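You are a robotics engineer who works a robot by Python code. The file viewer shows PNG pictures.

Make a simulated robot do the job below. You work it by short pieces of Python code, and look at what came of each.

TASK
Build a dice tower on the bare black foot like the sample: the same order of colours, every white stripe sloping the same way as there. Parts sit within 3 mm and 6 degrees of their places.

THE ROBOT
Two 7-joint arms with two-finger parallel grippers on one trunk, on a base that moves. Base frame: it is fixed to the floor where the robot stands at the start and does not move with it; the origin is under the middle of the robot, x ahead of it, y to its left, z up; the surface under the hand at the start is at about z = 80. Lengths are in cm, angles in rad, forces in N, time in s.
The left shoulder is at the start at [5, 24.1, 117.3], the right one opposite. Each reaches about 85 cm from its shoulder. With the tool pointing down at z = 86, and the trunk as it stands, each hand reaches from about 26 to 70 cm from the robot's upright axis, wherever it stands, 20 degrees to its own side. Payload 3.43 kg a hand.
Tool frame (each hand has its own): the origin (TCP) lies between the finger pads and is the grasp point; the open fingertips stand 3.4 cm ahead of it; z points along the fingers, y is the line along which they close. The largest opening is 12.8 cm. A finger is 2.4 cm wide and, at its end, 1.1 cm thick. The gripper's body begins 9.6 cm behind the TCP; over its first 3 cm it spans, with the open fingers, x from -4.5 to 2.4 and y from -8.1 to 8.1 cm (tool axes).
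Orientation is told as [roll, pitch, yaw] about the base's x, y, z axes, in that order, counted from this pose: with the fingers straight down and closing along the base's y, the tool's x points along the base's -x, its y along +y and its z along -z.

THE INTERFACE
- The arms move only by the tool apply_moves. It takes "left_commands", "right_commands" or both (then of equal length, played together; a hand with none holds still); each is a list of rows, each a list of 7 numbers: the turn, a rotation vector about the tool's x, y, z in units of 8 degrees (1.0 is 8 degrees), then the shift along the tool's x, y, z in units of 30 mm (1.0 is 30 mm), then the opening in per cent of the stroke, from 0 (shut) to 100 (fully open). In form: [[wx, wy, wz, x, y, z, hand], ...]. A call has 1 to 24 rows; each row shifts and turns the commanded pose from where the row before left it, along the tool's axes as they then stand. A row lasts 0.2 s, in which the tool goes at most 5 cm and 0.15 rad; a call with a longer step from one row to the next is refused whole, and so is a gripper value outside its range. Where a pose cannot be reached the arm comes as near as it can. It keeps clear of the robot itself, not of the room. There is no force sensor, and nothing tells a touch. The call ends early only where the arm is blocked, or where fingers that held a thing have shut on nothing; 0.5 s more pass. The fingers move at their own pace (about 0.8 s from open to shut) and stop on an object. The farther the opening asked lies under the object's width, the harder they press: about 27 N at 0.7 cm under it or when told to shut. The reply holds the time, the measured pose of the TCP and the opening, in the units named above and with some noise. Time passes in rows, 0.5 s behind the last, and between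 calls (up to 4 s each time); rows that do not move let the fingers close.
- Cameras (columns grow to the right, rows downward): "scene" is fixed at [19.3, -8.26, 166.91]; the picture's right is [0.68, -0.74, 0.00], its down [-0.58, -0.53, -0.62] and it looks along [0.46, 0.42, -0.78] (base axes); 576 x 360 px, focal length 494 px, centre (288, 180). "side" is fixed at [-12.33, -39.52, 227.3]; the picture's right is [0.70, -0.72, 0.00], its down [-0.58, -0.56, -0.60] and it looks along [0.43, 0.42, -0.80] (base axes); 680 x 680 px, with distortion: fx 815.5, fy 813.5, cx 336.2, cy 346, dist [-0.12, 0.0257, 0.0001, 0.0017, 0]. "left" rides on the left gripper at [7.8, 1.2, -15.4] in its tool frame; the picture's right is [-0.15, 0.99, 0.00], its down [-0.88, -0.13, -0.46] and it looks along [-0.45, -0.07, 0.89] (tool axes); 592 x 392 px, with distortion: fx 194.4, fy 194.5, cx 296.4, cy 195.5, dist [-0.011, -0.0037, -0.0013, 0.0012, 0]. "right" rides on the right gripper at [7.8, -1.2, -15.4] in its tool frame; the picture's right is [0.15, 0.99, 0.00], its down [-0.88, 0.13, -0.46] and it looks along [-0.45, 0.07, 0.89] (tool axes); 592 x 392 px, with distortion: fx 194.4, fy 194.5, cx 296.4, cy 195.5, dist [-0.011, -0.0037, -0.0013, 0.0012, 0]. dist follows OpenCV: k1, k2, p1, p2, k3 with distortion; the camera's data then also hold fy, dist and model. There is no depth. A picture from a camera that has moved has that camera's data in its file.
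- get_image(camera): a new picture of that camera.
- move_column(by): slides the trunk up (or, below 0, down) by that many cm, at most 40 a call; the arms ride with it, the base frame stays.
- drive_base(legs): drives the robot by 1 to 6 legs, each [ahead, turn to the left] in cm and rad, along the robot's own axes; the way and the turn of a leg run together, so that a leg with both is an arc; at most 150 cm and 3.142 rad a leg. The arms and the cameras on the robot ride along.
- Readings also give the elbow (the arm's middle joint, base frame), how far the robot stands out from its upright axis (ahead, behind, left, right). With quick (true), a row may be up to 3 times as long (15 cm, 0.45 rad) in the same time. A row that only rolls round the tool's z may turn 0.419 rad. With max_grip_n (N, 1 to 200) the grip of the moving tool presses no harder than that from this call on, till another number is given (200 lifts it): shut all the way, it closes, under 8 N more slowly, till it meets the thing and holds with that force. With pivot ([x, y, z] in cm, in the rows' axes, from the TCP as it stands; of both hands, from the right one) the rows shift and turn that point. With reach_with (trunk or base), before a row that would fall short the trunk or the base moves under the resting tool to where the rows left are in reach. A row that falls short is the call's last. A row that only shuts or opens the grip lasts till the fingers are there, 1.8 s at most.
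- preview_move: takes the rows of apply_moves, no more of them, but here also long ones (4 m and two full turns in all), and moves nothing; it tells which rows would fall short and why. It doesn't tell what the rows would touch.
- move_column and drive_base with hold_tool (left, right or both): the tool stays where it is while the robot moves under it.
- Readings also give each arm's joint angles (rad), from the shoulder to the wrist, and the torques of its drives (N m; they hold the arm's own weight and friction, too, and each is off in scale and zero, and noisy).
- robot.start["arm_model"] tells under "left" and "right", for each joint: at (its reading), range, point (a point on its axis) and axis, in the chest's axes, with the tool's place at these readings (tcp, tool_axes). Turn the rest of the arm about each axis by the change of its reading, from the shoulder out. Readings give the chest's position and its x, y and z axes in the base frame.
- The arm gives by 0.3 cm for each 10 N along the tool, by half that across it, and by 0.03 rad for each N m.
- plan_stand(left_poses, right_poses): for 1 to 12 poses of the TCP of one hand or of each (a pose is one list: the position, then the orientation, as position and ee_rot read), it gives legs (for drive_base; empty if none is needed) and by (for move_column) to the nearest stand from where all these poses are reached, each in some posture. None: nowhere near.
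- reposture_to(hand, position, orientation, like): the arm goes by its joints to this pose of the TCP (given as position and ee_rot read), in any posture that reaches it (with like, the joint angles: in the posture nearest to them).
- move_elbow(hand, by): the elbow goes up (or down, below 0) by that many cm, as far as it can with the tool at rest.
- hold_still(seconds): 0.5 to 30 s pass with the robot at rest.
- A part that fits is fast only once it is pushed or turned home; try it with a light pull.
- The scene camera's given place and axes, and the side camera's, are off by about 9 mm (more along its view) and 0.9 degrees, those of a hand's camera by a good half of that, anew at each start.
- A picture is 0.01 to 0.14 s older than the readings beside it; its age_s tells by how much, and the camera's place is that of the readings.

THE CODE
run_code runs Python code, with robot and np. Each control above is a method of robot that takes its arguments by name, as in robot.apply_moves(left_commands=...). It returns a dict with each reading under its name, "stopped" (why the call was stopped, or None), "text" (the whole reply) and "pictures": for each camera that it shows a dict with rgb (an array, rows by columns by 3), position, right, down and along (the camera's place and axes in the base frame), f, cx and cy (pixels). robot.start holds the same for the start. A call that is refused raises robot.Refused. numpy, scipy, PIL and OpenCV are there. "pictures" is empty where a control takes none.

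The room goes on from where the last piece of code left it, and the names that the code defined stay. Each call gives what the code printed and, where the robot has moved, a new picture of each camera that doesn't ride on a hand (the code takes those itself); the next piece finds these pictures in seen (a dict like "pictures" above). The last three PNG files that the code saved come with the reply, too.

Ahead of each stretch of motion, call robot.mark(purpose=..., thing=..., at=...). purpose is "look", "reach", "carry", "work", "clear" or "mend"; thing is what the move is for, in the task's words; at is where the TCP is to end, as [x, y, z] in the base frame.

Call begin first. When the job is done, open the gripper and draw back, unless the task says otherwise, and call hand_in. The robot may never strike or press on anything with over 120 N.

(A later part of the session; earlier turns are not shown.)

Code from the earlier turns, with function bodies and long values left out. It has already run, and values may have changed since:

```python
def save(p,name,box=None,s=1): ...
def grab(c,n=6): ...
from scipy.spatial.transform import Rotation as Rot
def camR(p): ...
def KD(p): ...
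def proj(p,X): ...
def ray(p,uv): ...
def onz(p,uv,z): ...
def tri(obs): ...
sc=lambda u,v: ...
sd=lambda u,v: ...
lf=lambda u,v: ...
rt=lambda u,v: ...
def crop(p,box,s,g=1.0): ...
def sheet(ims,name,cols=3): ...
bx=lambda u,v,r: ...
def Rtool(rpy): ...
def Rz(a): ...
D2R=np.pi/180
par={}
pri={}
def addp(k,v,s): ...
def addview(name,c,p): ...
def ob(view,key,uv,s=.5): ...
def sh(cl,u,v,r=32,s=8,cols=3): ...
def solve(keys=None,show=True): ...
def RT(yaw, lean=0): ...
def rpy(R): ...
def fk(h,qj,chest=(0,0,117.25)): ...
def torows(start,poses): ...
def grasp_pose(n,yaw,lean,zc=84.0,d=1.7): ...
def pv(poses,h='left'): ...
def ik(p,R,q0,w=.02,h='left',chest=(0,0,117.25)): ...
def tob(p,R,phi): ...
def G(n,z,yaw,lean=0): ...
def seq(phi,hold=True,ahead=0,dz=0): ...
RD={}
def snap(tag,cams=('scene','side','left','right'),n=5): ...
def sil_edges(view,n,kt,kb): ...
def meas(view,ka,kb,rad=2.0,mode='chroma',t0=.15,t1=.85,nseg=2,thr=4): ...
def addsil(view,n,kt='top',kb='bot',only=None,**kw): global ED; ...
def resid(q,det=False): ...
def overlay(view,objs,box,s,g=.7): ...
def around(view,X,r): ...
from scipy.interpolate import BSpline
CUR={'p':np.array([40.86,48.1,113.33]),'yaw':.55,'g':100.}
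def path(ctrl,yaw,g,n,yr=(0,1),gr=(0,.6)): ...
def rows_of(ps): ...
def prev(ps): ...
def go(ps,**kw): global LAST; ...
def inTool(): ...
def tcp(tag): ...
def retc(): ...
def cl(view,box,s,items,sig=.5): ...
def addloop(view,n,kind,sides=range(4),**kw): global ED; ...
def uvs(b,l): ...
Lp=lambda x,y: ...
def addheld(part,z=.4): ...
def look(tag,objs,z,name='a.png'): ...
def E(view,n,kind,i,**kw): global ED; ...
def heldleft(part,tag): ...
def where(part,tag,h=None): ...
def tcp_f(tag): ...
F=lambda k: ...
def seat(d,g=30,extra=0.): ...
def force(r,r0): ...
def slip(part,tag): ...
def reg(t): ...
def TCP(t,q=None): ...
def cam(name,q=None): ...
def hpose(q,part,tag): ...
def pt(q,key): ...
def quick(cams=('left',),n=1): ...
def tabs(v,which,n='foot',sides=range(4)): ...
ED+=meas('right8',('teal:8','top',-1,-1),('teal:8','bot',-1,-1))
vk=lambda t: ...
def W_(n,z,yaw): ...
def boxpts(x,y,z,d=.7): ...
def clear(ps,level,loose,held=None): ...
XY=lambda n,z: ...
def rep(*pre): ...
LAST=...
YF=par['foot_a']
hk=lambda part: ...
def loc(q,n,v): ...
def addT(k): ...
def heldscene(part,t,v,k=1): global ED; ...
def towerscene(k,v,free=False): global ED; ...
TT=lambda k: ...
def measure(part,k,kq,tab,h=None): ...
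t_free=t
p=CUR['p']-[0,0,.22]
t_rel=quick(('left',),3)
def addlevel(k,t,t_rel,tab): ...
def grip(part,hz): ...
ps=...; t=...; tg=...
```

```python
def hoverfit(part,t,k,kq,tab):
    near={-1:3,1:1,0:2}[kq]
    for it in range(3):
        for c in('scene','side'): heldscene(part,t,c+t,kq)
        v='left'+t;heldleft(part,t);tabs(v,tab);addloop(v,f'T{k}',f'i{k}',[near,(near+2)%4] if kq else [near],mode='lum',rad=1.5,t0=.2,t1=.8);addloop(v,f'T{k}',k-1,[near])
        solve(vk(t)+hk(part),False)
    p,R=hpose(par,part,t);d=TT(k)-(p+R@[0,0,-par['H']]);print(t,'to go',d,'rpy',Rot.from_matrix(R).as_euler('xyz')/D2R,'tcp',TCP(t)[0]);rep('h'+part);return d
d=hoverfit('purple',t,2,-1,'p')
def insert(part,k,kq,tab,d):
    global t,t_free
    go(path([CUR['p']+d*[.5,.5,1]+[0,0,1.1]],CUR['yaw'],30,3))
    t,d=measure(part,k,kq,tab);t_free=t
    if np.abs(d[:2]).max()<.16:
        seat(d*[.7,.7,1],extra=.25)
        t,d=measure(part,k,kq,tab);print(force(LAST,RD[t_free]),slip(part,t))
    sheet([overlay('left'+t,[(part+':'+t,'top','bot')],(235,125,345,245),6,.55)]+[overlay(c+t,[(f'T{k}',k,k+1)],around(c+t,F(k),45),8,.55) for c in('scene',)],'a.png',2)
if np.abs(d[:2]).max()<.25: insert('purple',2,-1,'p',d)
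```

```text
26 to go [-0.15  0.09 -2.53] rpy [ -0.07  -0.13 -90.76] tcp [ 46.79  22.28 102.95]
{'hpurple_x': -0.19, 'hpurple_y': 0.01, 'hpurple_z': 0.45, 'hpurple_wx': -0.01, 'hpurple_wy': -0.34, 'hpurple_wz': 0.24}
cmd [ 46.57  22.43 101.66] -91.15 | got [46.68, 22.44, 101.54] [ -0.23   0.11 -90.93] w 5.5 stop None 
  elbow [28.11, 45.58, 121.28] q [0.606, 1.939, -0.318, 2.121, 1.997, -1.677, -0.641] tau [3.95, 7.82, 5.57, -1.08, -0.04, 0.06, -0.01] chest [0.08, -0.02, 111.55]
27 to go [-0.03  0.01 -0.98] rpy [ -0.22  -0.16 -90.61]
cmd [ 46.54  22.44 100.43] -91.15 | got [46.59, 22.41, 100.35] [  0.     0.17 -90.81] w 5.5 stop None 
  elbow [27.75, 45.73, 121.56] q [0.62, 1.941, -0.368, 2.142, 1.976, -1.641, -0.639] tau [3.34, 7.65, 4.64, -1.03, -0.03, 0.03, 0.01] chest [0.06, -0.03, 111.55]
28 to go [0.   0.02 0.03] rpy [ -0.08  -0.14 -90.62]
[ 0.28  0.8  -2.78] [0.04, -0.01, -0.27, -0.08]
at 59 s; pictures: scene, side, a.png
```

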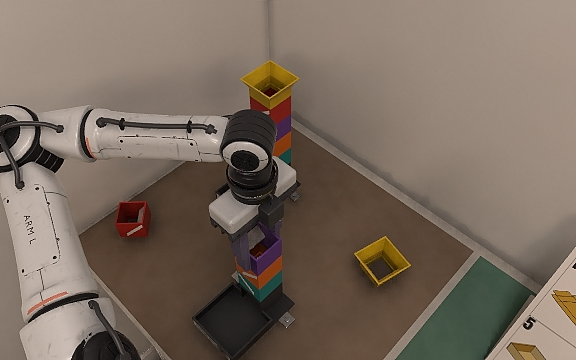

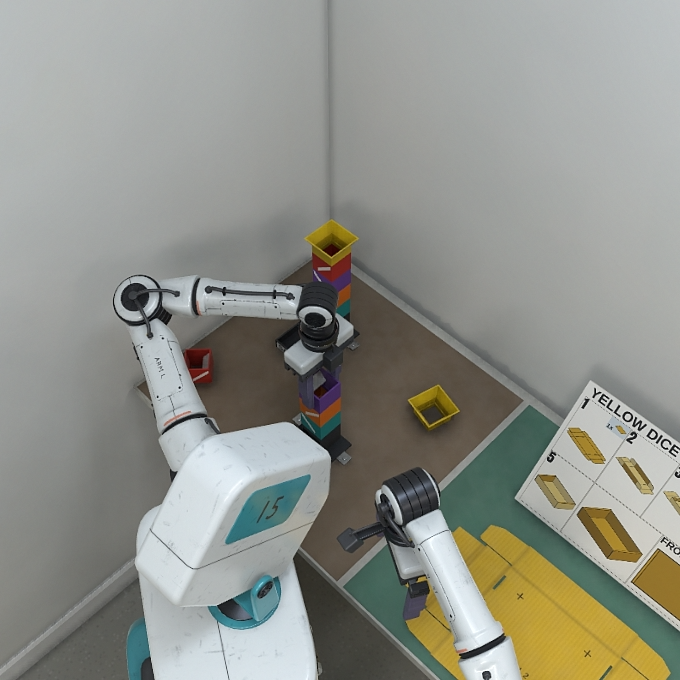

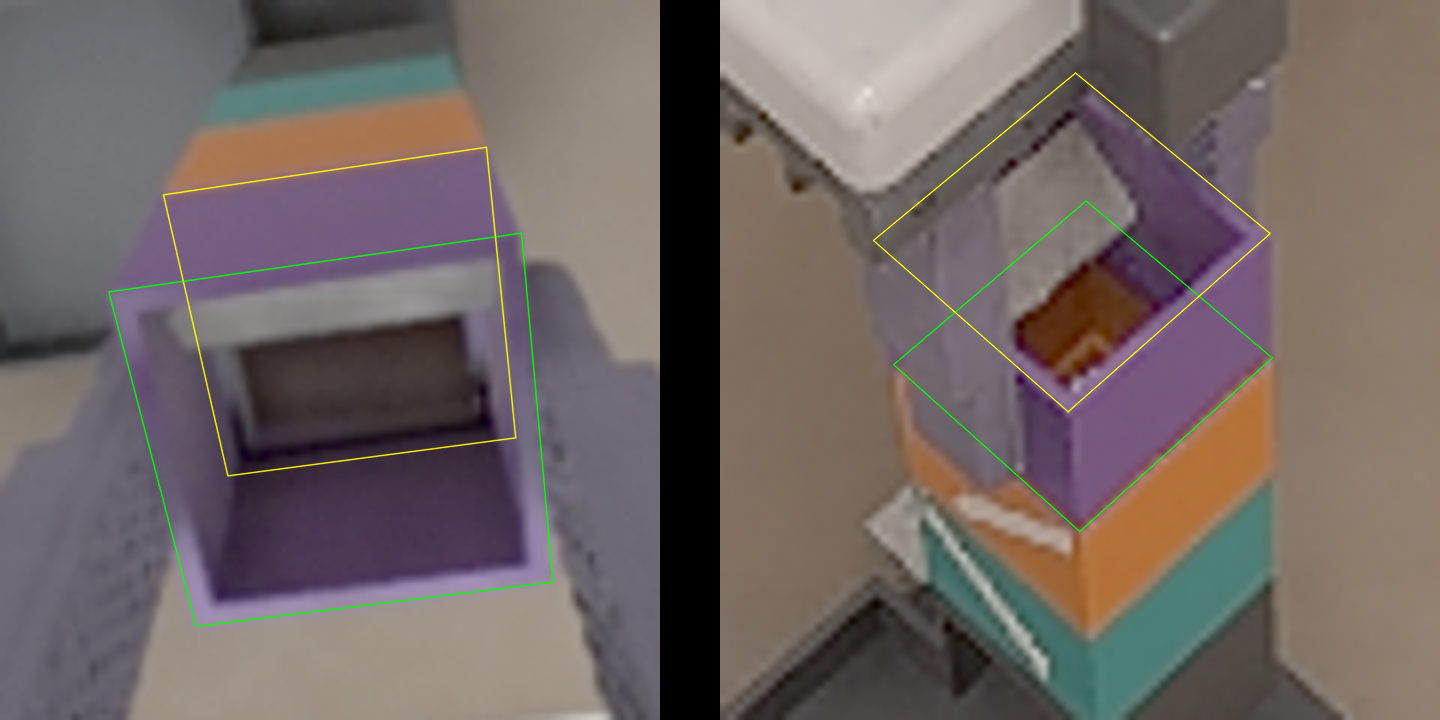

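```python
def path(ctrl,yaw,g,n,yr=(0,1),gr=(0,.6),lin=.4):
    C=np.array([CUR['p']]+[np.array(c,float) for c in ctrl]);k=min(2 if len(C)>4 else 3,len(C)-1)
    kn=np.r_[[0]*k,np.linspace(0,1,len(C)-k+1),[1]*k];X=BSpline(kn,C,k)(np.linspace(0,1,400))
    s=np.r_[0,np.cumsum(np.linalg.norm(np.diff(X,axis=0),axis=1))];s/=max(s[-1],1e-9)
    t=np.arange(1,n+1)/n;e=.2*t+.8*(3*t*t-2*t**3)
    def ss(t,a,b):
        u=np.clip((t-a)/(b-a),0,1);return lin*u+(1-lin)*(3*u*u-2*u**3)
    return [(np.array([np.interp(ei,s,X[:,j]) for j in range(3)]),CUR['yaw']+(yaw-CUR['yaw'])*ss(ti,*yr),CUR['g']+(g-CUR['g'])*np.clip((ti-gr[0])/(gr[1]-gr[0]),0,1)) for ti,ei in zip(t,e)]
robot.mark(purpose='clear',thing='purple part',at=(CUR['p']+[0,4,4]).tolist())
go([(CUR['p'],CUR['yaw'],66)])
t_rel=quick(('left',),3)
ps=path([CUR['p']+[0,2,3],CUR['p']+[-.5,11,5],XY('red',99),XY('red',91)],par['red_a']+90,66,24,yr=(.22,1),lin=.72)
if clear(ps,3,['yellow','red'])>1.1:
    robot.mark(purpose='reach',thing='red part',at=XY('red',85).tolist())
    go(ps)
    t=quick(('left','scene','side','right'),4)
    sheet([overlay('left'+t,[('red','top','bot')],(170,70,410,250),4),overlay('scene'+t,[('T2',3,2)],around('scene'+t,F(2),40),9)],'a.png',2)
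```

```text
cmd [ 46.54  22.44 100.43] -91.15 | got [46.75, 22.39, 100.23] [  0.     0.06 -91.04] w 8.42 stop None 
  elbow [27.75, 45.73, 121.56] q [0.625, 1.943, -0.375, 2.145, 1.974, -1.637, -0.644] tau [3.12, 6.74, 5.79, -1.65, 0.02, -0.19, 0.01] chest [0.07, -0.03, 111.54]
{'tower': 1.1, 'samp': 12.6, 'yellow': 18.5, 'red': 2.5, 'wall': 1.1} max step 2.3 max turn 8.3
at 60 s; pictures: scene, side
```

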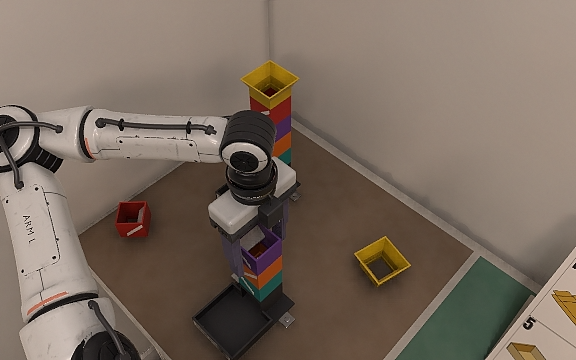

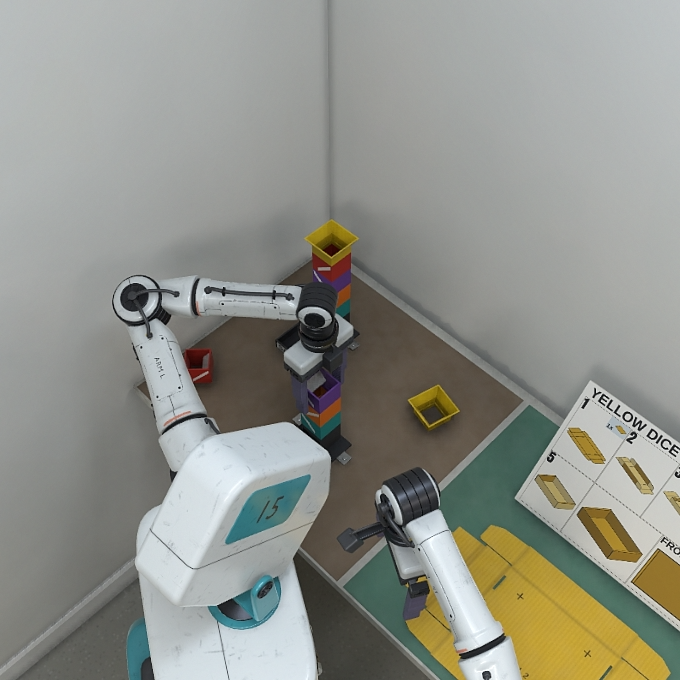

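```python
ps=path([CUR['p']+[0,.7,4],CUR['p']+[-.3,9,5.5],XY('red',99),XY('red',90.5)],par['red_a']+90,66,24,yr=(.25,1),lin=.8)
if clear(ps,3,['yellow','red'])>1.0:
    robot.mark(purpose='reach',thing='red part',at=XY('red',85).tolist())
    go(ps)
    t=quick(('left','scene','side','right'),4)
    sheet([overlay('left'+t,[('red','top','bot')],(170,70,410,250),4),overlay('scene'+t,[('T2',3,2)],around('scene'+t,F(2),40),9)],'a.png',2)
```

```text
{'tower': 1.2, 'samp': 12.9, 'yellow': 18.5, 'red': 2.1, 'wall': 1.1} max step 2.4 max turn 8.3
cmd [39.88 53.4  90.5 ] 45.62 | got [39.98, 53.24, 90.51] [ 0.11 -0.06 45.49] w 8.42 stop None 
  elbow [12.34, 46.22, 123.68] q [0.998, 2.419, -1.473, 1.745, 1.955, -1.223, 0.616] tau [-2.9, 6.66, 5.84, -1.08, 0.0, -0.11, 0.0] chest [0.08, -0.03, 111.57]
at 65 s; pictures: scene, side, a.png
```

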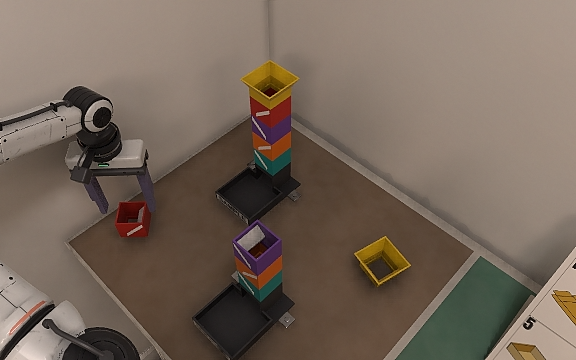

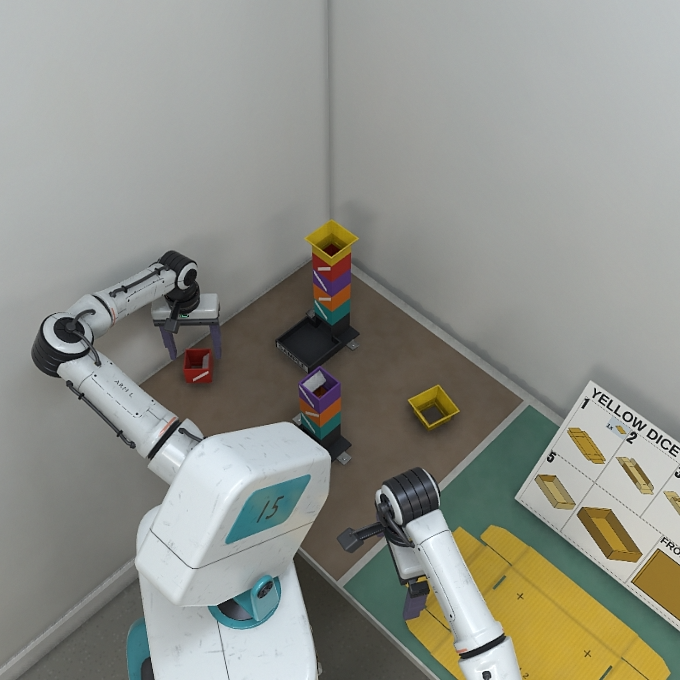

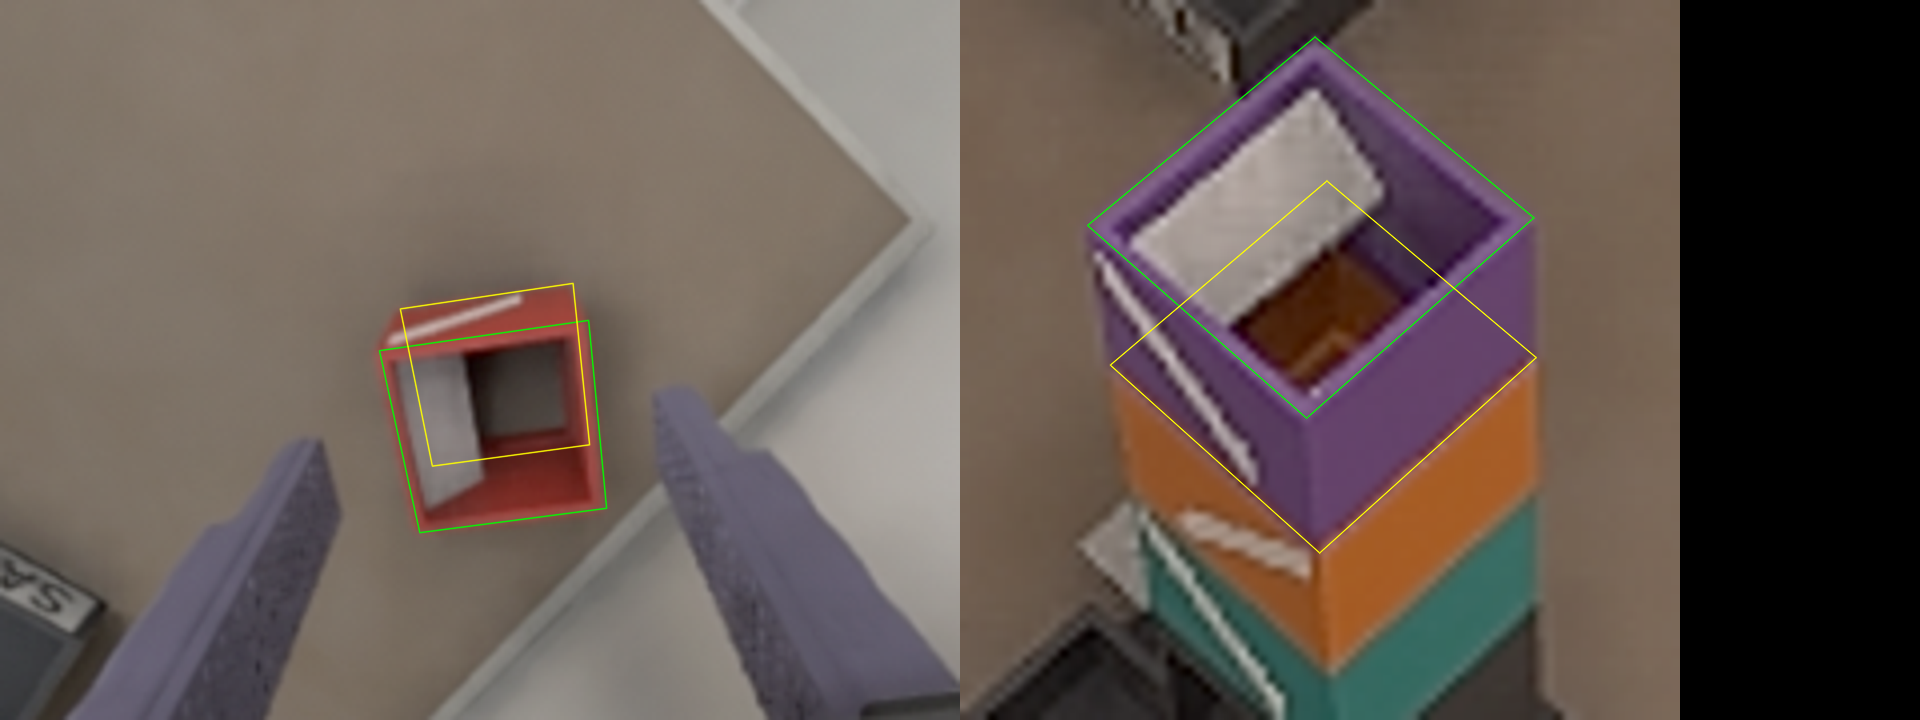

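```python
addlevel(3,t,t_rel,'p')
go(path([XY('red',85.05)+[-.05,.05,0]],CUR['yaw'],66,5))
t=quick(('left','scene'),3)
overlay('left'+t,[('red','top','bot')],(200,100,400,280),4).save('a.png')
tg=TT(3)+[0,0,4.5+2.6]
ps=path([CUR['p']+[0,0,6],CUR['p']+[1,-8,21],tg+[-1,5,2.2],tg],YF,66,20,yr=(.25,.95))
clear(ps,3,['yellow'],(2.8,5.3));print(prev(ps))
```

```text
{'foot_x': 46.64, 'foot_y': 22.52, 'foot_a': -1.03, 'T3_x': 46.66, 'T3_y': 22.59, 'T3_a': -0.97, 'T3_dz': -0.12}
cmd [39.83 53.45 85.05] 45.62 | got [39.96, 53.46, 85.07] [-0.06 -0.06 45.38] w 8.42 stop None 
  elbow [13.58, 47.25, 121.69] q [1.031, 2.351, -1.62, 1.742, 1.901, -1.093, 0.632] tau [-2.29, 6.42, 5.17, -0.72, -0.02, 0.11, 0.04] chest [0.07, -0.03, 111.57]
{'tower': 1.7, 'samp': 16.9, 'yellow': 23.7, 'wall': 1.2} max step 3.2 max turn 4.3
every row is in reach
at 66 s; pictures: scene, side, a.png
```

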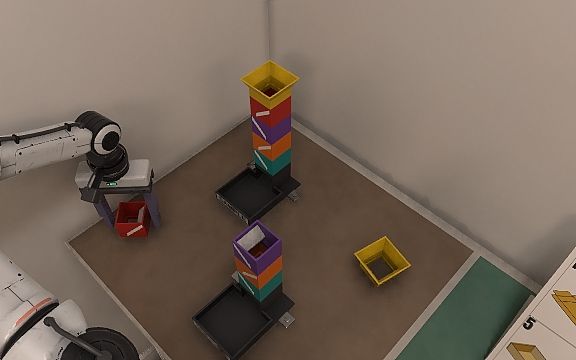

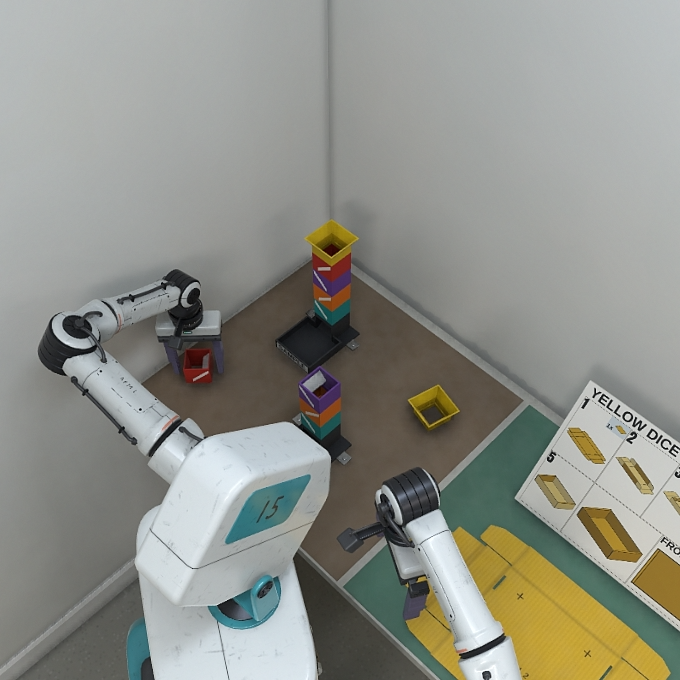

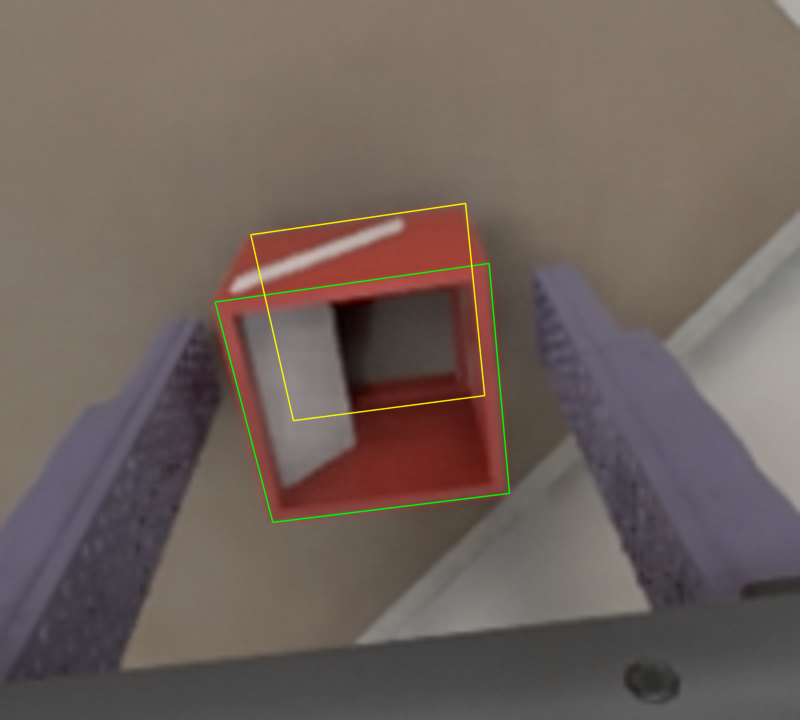

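```python
t=grip('red',.42)
if 5.3<LAST['left_gripper_width']<5.7:
    tg=TT(3)+[0,0,4.5+2.6]-Rz(YF*D2R)@[par['hred_x'],0,0]
    ps=path([CUR['p']+[0,0,6],CUR['p']+[1,-8,21],tg+[-1,5,2.4],tg],YF-.1,30,21,yr=(.25,.95))
    if clear(ps,3,['yellow'],(2.8,5.3))>1.0:
        robot.mark(purpose='carry',thing='red part onto the purple part',at=(TT(3)+[0,0,4.5]).tolist())
        go(ps)
        t=quick(('left','scene','side','right'),4)
        look(t,[('red:'+t,'top','bot'),('T3',3,None)],103)
```

```text
cmd [39.83 53.45 85.05] 45.62 | got [39.93, 53.47, 85.06] [ 0.    0.   45.55] w 5.51 stop None 
  elbow [13.58, 47.25, 121.69] q [1.031, 2.353, -1.62, 1.742, 1.901, -1.091, 0.634] tau [-2.51, 5.99, 5.11, -1.32, 0.1, -0.1, 0.0] chest [0.07, -0.03, 111.57]
{'hred_x': -0.01, 'hred_y': 0.01, 'hred_z': 0.46, 'hred_wx': -0.0, 'hred_wy': -0.02, 'hred_wz': 0.13}
[-0.08, None, -0.11, -0.02]
{'tower': 1.7, 'samp': 16.9, 'yellow': 23.7, 'wall': 1.2} max step 3.0 max turn 4.1
cmd [ 46.67  22.59 107.83] -1.15 | got [46.71, 22.41, 107.62] [ 0.46  0.06 -1.09] w 5.51 stop None 
  elbow [24.64, 42.88, 128.5] q [0.435, 2.192, -0.157, 2.007, 2.217, -1.625, 0.784] tau [3.61, 6.88, 4.77, -2.36, 0.07, 0.08, 0.05] chest [0.09, 0.03, 111.61]
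at 72 s; pictures: scene, side, a.png
```

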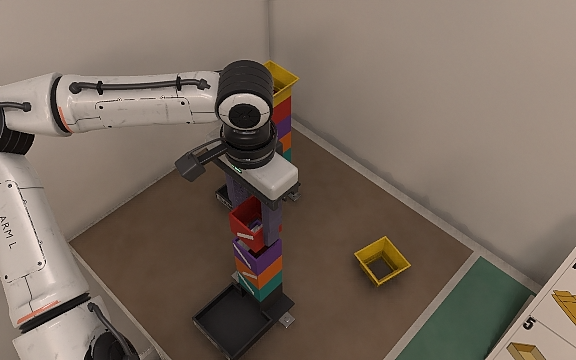

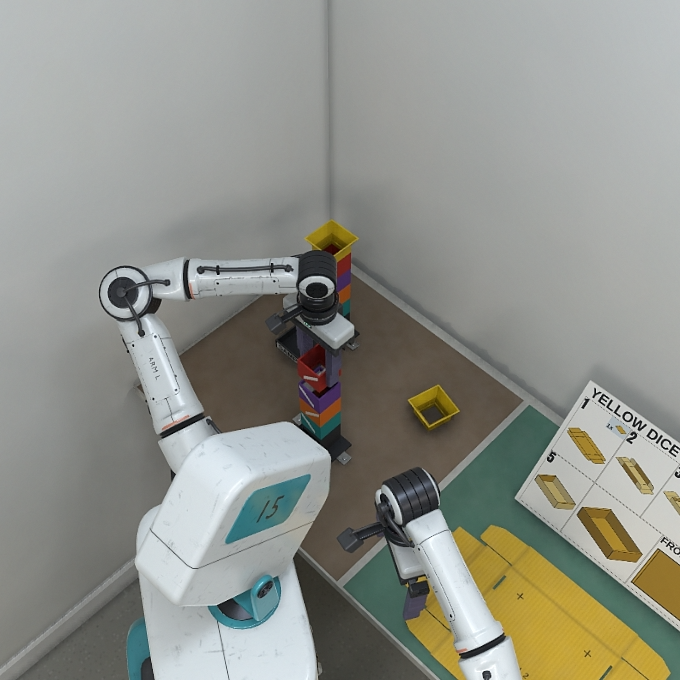

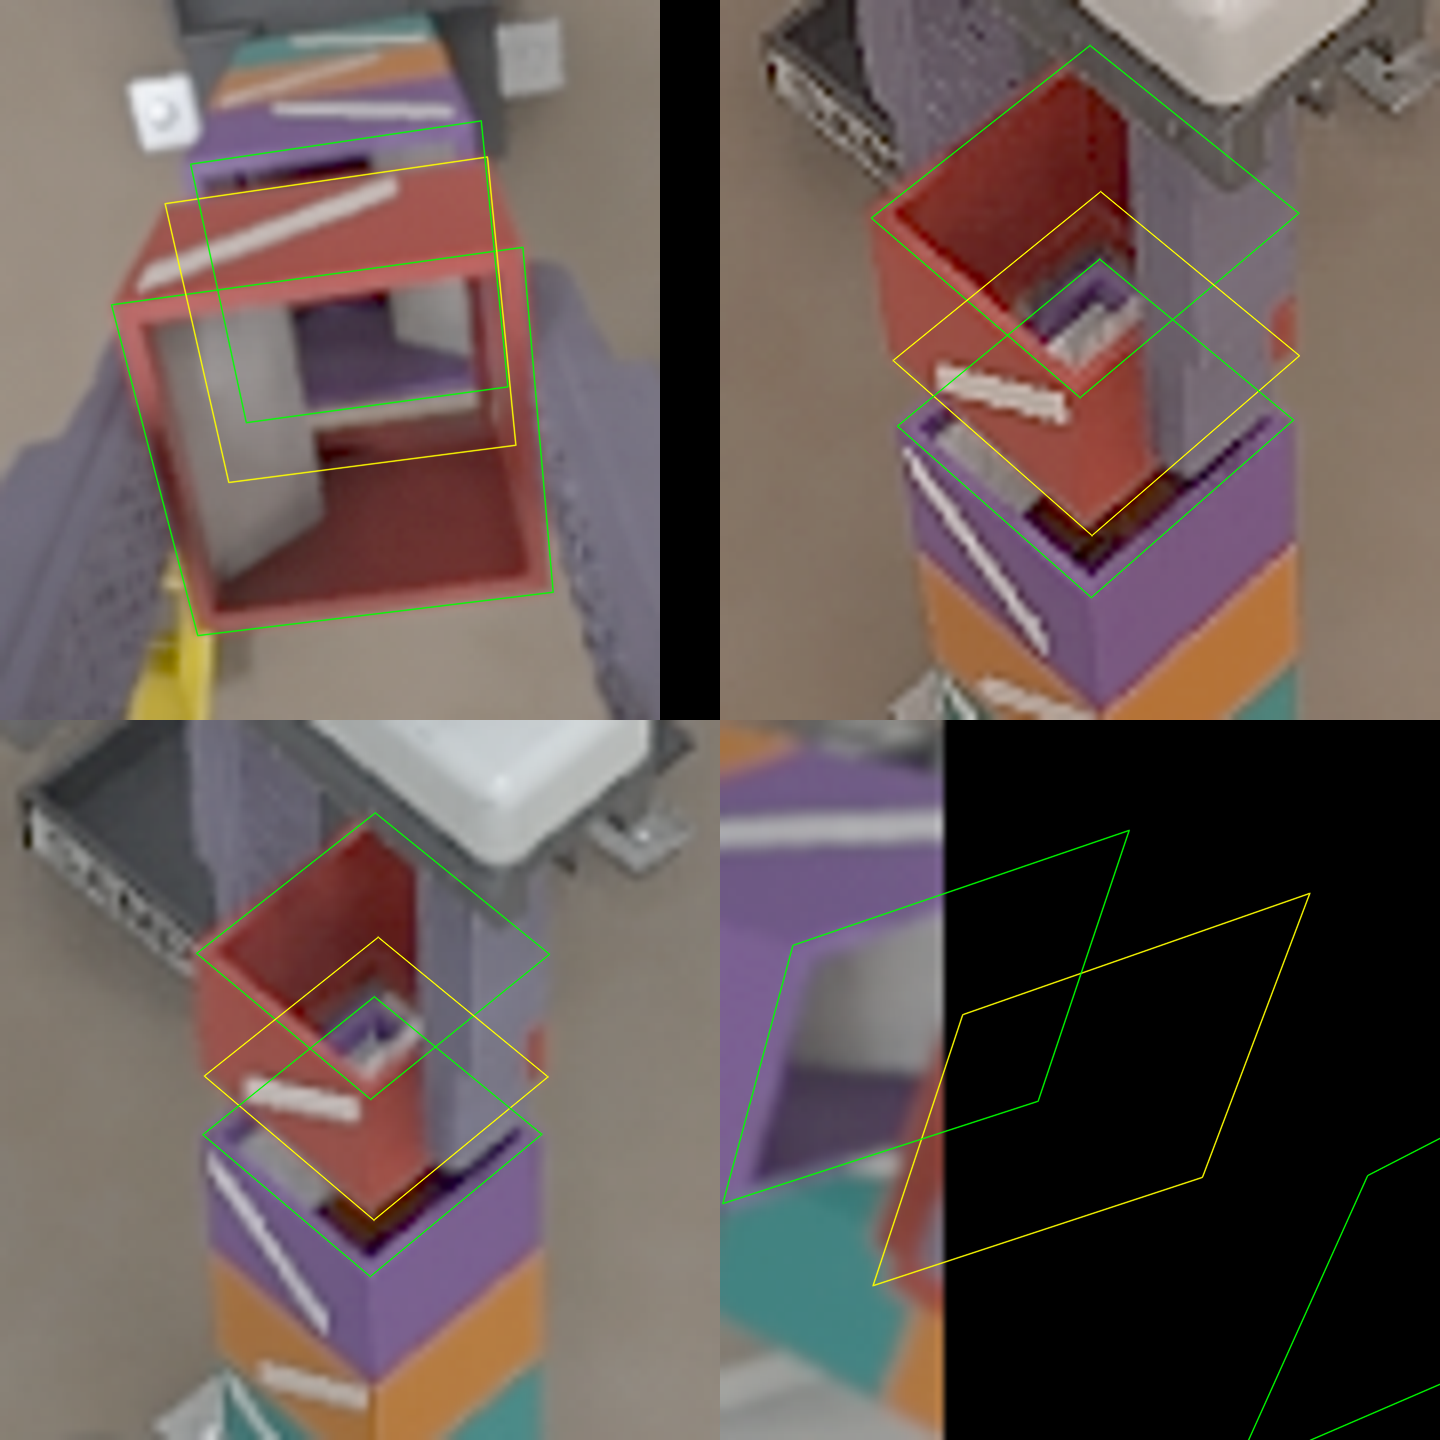

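```python
_hs=heldscene
def heldscene(part,t,v,k=1):
    global ED
    if k: return _hs(part,t,v,k)
    n=f'{part}:{t}';ED=[e for e in ED if not(e[0]==v and e[1][0]==n)]
    E(v,n,'in',2,mode='lum',rad=1.5,t0=.25);E(v,n,'in',3,mode='lum',rad=1.3,t1=.7);E(v,n,'top',3,rad=1.5,t1=.7);ED+=meas(v,(n,'top',-1,1),(n,'bot',-1,1))
    E(v,n,'bot',2,rad=1.8,t0=.1,t1=.6);E(v,n,'bot',1,rad=1.8,t0=.75,t1=.95,nseg=1)
d=hoverfit('red',t,3,0,'pm')
solve(show=False);rep('T','foot','H','hred','left_')
d=hoverfit('red',t,3,0,'pm')
look(t,[('red:'+t,'in','bot'),('T3','i3',None)],103)
```

```text
33 to go [-0.06  0.01 -2.47] rpy [ 0.45  0.04 -1.03] tcp [ 46.73  22.55 107.62]
{'hred_x': -0.0, 'hred_y': -0.0, 'hred_z': 0.45, 'hred_wx': -0.0, 'hred_wy': 0.02, 'hred_wz': 0.12}
{'left_t0': 0.2, 'left_r0': 0.24, 'left_t1': -0.16, 'left_r1': 0.64, 'left_t2': -0.08, 'left_r2': -0.12, 'H': 4.87, 'Hy': 3.96, 'Hc': 2.0, 'T': 5.43, 'foot_x': 46.64, 'foot_y': 22.47, 'foot_a': -0.96, 'T1_x': 46.67, 'T1_y': 22.54, 'T1_a': -0.76, 'T1_dz': 0.1, 'T2_x': 46.64, 'T2_y': 22.51, 'T2_a': -0.82, 'T2_dz': 0.03, 'T3_x': 46.67, 'T3_y': 22.56, 'T3_a': -0.85, 'T3_dz': -0.11, 'hred_x': -0.02, 'hred_y': -0.01, 'hred_z': 0.45, 'hred_wx': 0.01, 'hred_wy': 0.09, 'hred_wz': 0.11}
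33 to go [-0.06  0.02 -2.48] rpy [ 0.44  0.11 -1.03] tcp [ 46.75  22.52 107.65]
{'hred_x': -0.02, 'hred_y': -0.01, 'hred_z': 0.45, 'hred_wx': 0.01, 'hred_wy': 0.09, 'hred_wz': 0.12}
at 72 s; pictures: a.png
```

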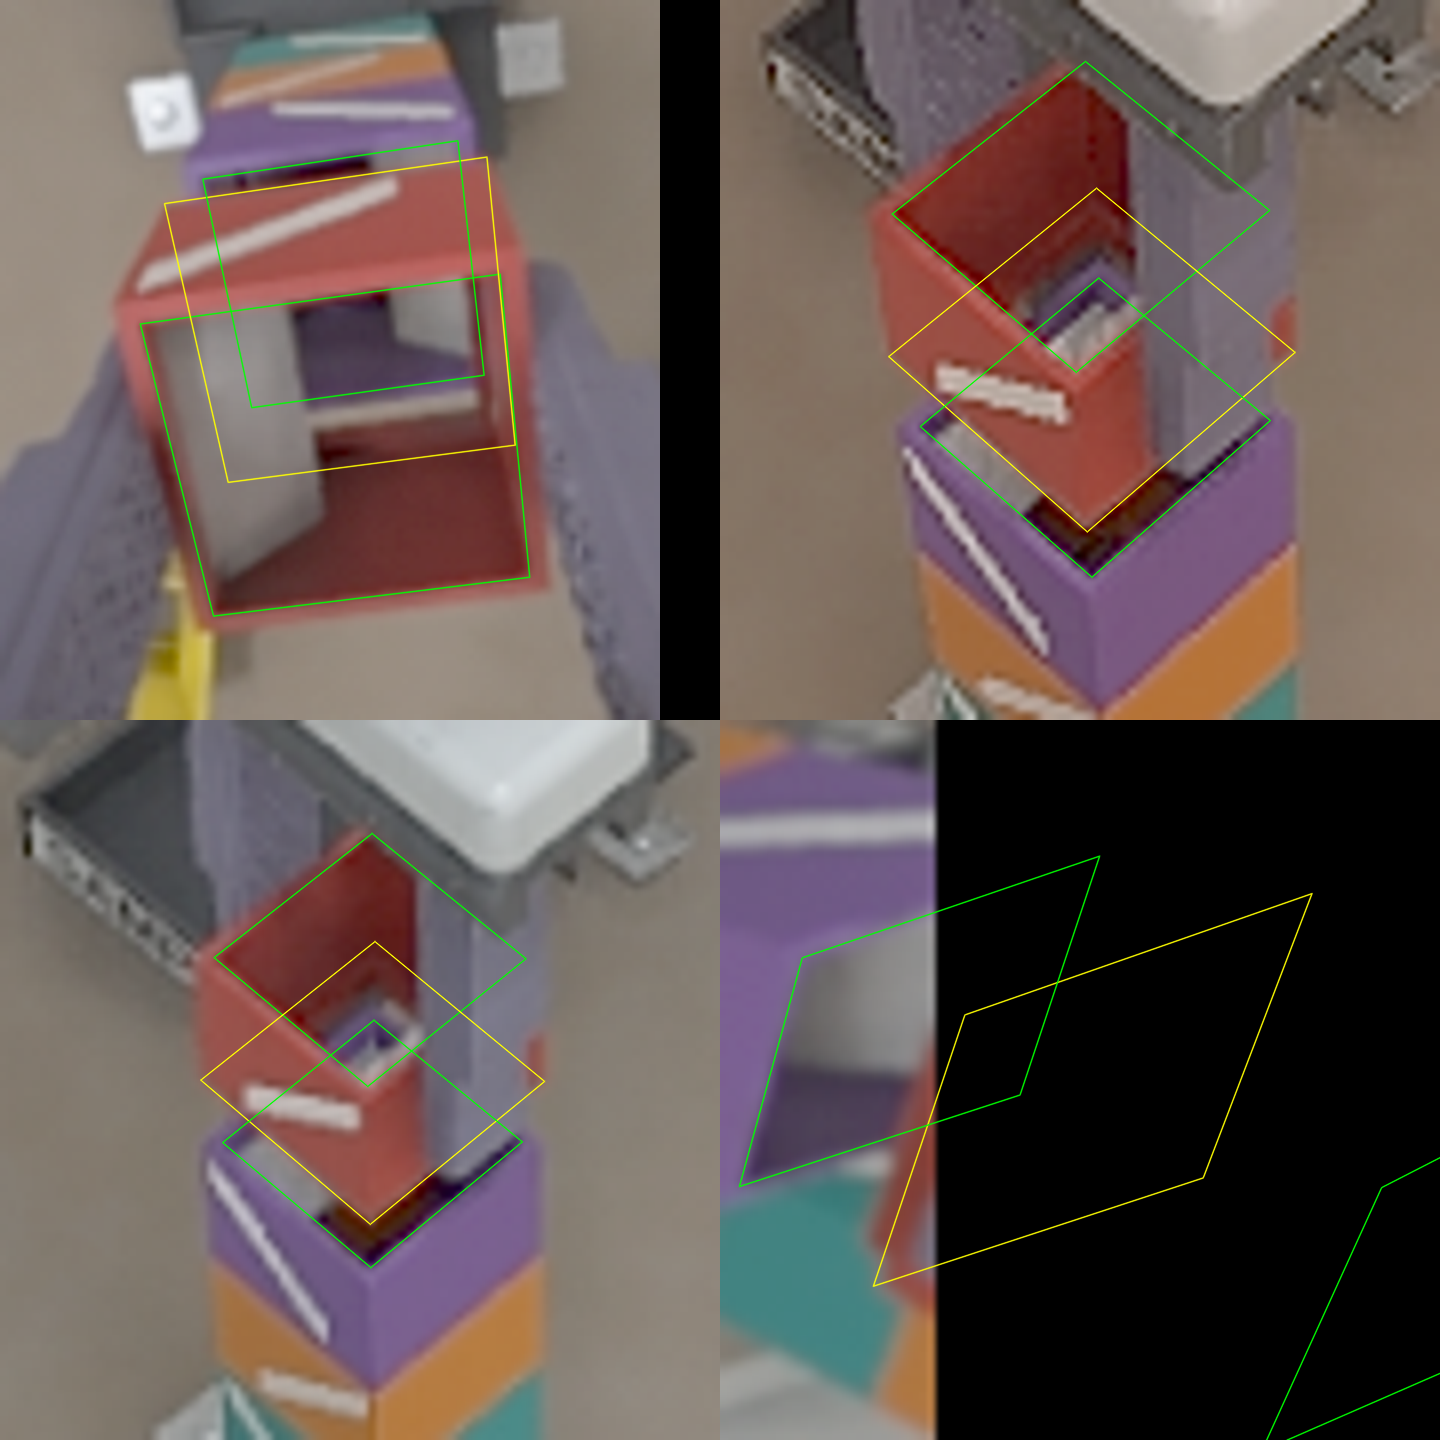

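```python
insert('red',3,0,'pm',d)
```

```text
cmd [ 46.64  22.6  106.45] -1.15 | got [46.68, 22.6, 106.25] [ 0.23 -0.06 -1.15] w 5.51 stop None 
  elbow [24.73, 43.15, 128.11] q [0.452, 2.176, -0.194, 2.037, 2.194, -1.599, 0.796] tau [2.59, 7.14, 4.98, -2.56, 0.08, -0.17, 0.0] chest [0.08, 0.04, 111.61]
34 to go [ 0.01  0.02 -1.07] rpy [ 0.29  0.05 -0.96]
cmd [ 46.64  22.61 105.13] -1.15 | got [46.72, 22.53, 105.15] [ 0.17 -0.06 -1.15] w 5.51 stop None 
  elbow [25.0, 43.45, 127.79] q [0.456, 2.176, -0.23, 2.059, 2.18, -1.562, 0.796] tau [2.76, 6.54, 3.76, -1.99, -0.07, 0.15, -0.02] chest [-0.09, -0.08, 111.59]
35 to go [-0.03  0.02  0.1 ] rpy [ 0.15  0.06 -1.02]
[ 0.46  0.   -2.85] [-0.01, None, 0.01, 0.08]
at 75 s; pictures: scene, side, a.png
```

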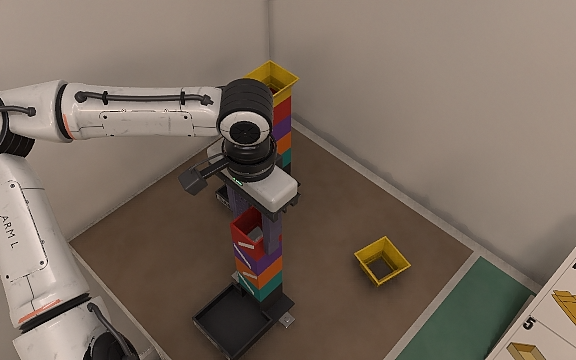

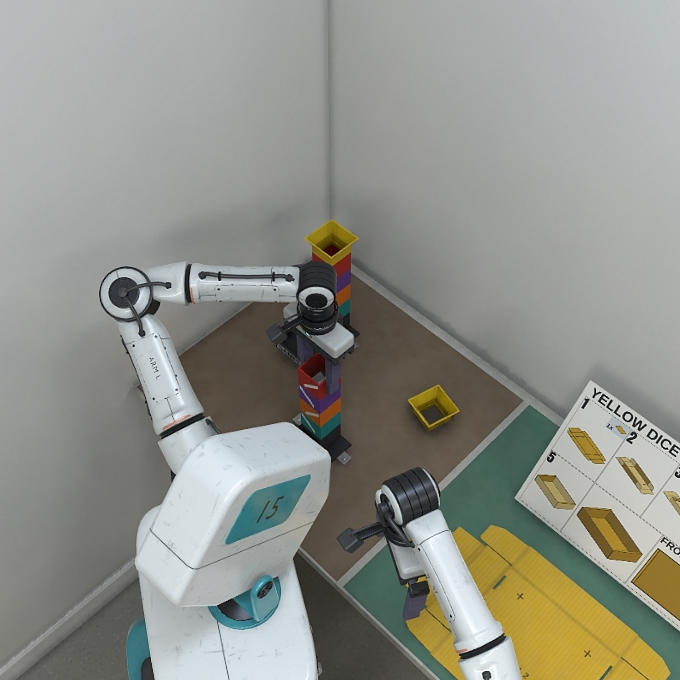

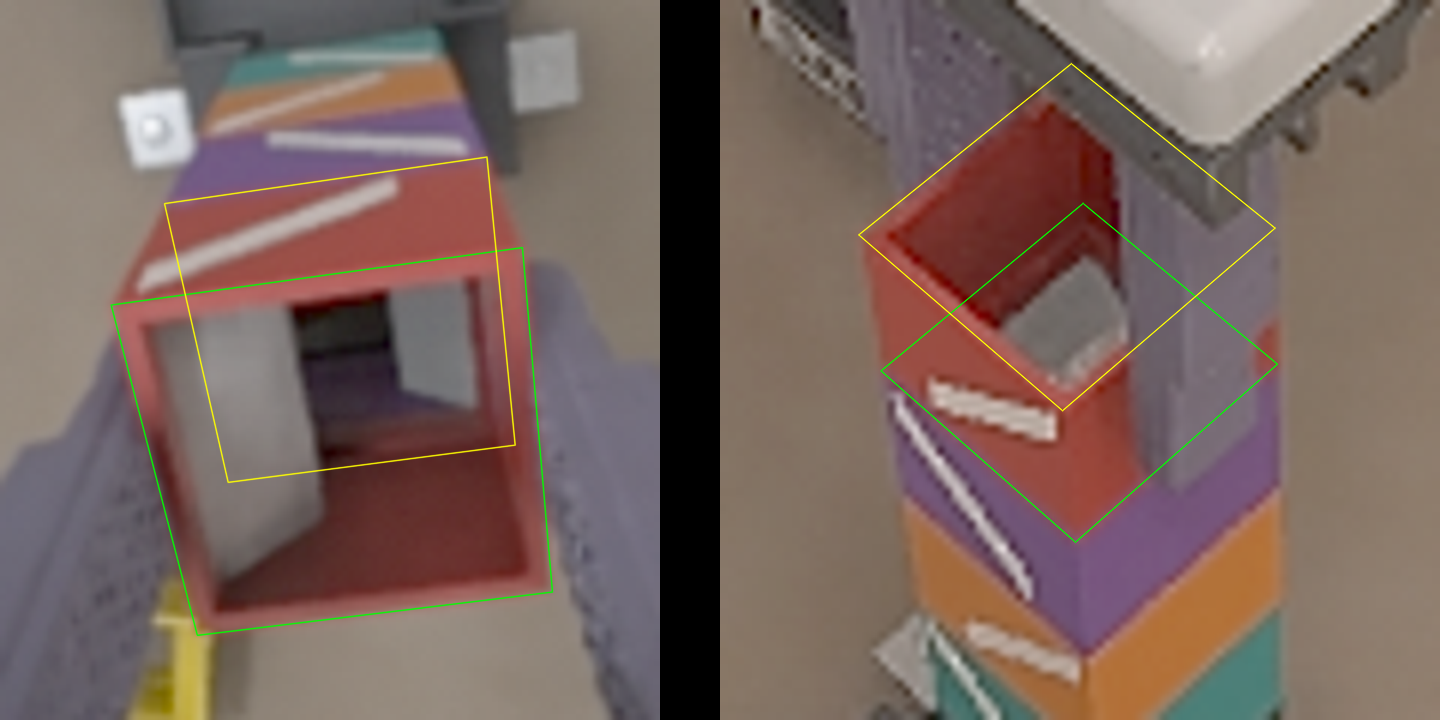

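```python
PH=-.5405;ch=np.array([0.05,0,111.6])
def armpts(q):
    pts,_=fk('left',q,(0,0,0));return pts@Rz(PH).T+ch
def armclear(q,ztop=105.6):
    A=armpts(q);X=np.vstack([np.linspace(A[i],A[j],15) for i,j in[(1,3),(3,4),(4,5),(5,6)]])
    Y=X-[46.65,22.55,0];return np.linalg.norm(np.maximum(np.c_[np.abs(Y[:,:2])-2.8,Y[:,2]-ztop],0),axis=1).min()
for z in(92,85):
    p=Rz(-PH)@(XY('yellow',z)-ch);R=Rz(-PH)@RT(-15.5)
    for q1,q2 in[(-.6,2.2),(-.8,2.6),(-.9,2.4),(-1.15,2.2),(-1.15,2.5)]:
        q,e=ik(p,R,np.array([q1,q2,.2,1.3,2.3,-1.,.4]),chest=(0,0,0));print(z,q,round(e,2),armpts(q)[3],'axis-to-tower',armclear(q).round(1))
CUR_=dict(CUR);CUR['g']=82
ps=path([CUR['p']+[1.5,0,3],CUR['p']+[12,-1.5,4],XY('yellow',102),XY('yellow',90)],par['yellow_a'],82,19,yr=(.3,.95))
clear(ps,4,['yellow']);print(prev(ps+[(XY('yellow',z),par['yellow_a'],82) for z in(88,86.5,85,100)]+[(XY('foot',113),-1,82)]));CUR.update(CUR_)
rep('yellow','Hy','Wy','sp','zt')
```

```text
92 [-0.83  2.46  0.32  1.31  2.37 -1.15  0.35] 0.0 [ 43.13  24.55 126.67] axis-to-tower 17.4
92 [-0.82  2.49  0.26  1.31  2.43 -1.12  0.32] 0.0 [ 42.94  23.73 127.32] axis-to-tower 17.8
92 [-0.83  2.47  0.31  1.31  2.38 -1.14  0.34] 0.0 [ 43.09  24.36 126.82] axis-to-tower 17.5
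92 [-0.84  2.43  0.37  1.31  2.32 -1.17  0.38] 0.0 [ 43.28  25.17 126.11] axis-to-tower 17.2
92 [-0.83  2.47  0.31  1.31  2.38 -1.14  0.34] 0.0 [ 43.09  24.37 126.82] axis-to-tower 17.5
85 [-0.98  2.45  0.32  1.31  2.35 -1.    0.36] 0.0 [ 44.83  23.63 123.65] axis-to-tower 13.5
85 [-0.96  2.49  0.27  1.31  2.41 -0.97  0.33] 0.0 [ 44.73  22.85 124.21] axis-to-tower 13.8
85 [-0.97  2.46  0.31  1.31  2.36 -0.99  0.36] 0.0 [ 44.81  23.46 123.78] axis-to-tower 13.5
85 [-0.99  2.43  0.37  1.31  2.3  -1.02  0.39] 0.0 [ 44.91  24.25 123.16] axis-to-tower 13.2
85 [-0.97  2.46  0.31  1.31  2.36 -0.99  0.36] 0.0 [ 44.81  23.47 123.77] axis-to-tower 13.5
{'tower': 2.3, 'samp': 11.9, 'yellow': 2.4, 'wall': 33.1} max step 2.8 max turn 1.5
every row is in reach
{'zt': 79.97, 'sp': 0.65, 'Wy': 7.84, 'Hy': 3.96, 'yellow_x': 66.64, 'yellow_y': 9.42, 'yellow_a': -15.45}
at 75 s; pictures: scene, side
```

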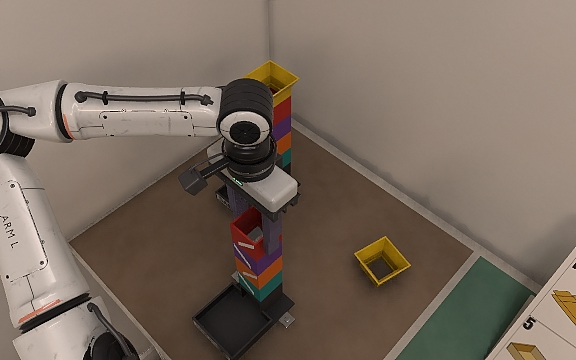

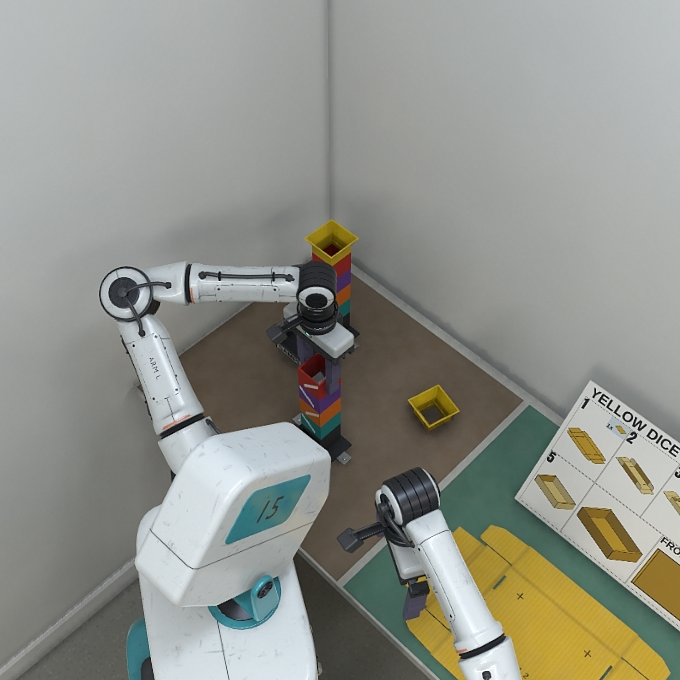

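```python
robot.mark(purpose='clear',thing='red part',at=(CUR['p']+[4,0,3]).tolist())
go([(CUR['p'],CUR['yaw'],82)])
t_rel=quick(('left',),3)
ps=path([CUR['p']+[1.5,0,3],CUR['p']+[12,-1.5,4],XY('yellow',102),XY('yellow',90)],par['yellow_a'],82,19,yr=(.3,.95))
robot.mark(purpose='reach',thing='yellow funnel',at=XY('yellow',85.2).tolist())
go(ps)
t=quick(('left','scene','side'),4)
print(armclear(np.array(LAST['left_joint angles'])))
sheet([overlay('left'+t,[('yellow','ytop',None)],(170,70,410,250),4),overlay('scene'+t,[('T3',4,3)],around('scene'+t,F(3),40),9)],'a.png',2)
```

```text
cmd [ 46.64  22.61 105.13] -1.15 | got [46.71, 22.61, 105.03] [ 0.06  0.17 -1.09] w 10.46 stop None 
  elbow [24.9, 43.08, 127.68] q [0.457, 2.173, -0.234, 2.059, 2.178, -1.562, 0.796] tau [2.96, 7.26, 5.12, -2.33, 0.04, -0.07, 0.0] chest [-0.07, -0.07, 111.58]
cmd [66.64  9.42 90.  ] -15.45 | got [66.76, 9.4, 89.75] [  0.11  -0.11 -15.3 ] w 10.46 stop None 
  elbow [44.04, 26.35, 123.31] q [-0.937, 2.356, 0.51, 1.311, 2.18, -1.187, 0.44] tau [12.37, 3.82, 4.43, -1.98, -0.05, 0.09, 0.05] chest [0.08, -0.13, 111.62]
15.073195297377055
at 80 s; pictures: scene, side, a.png
```

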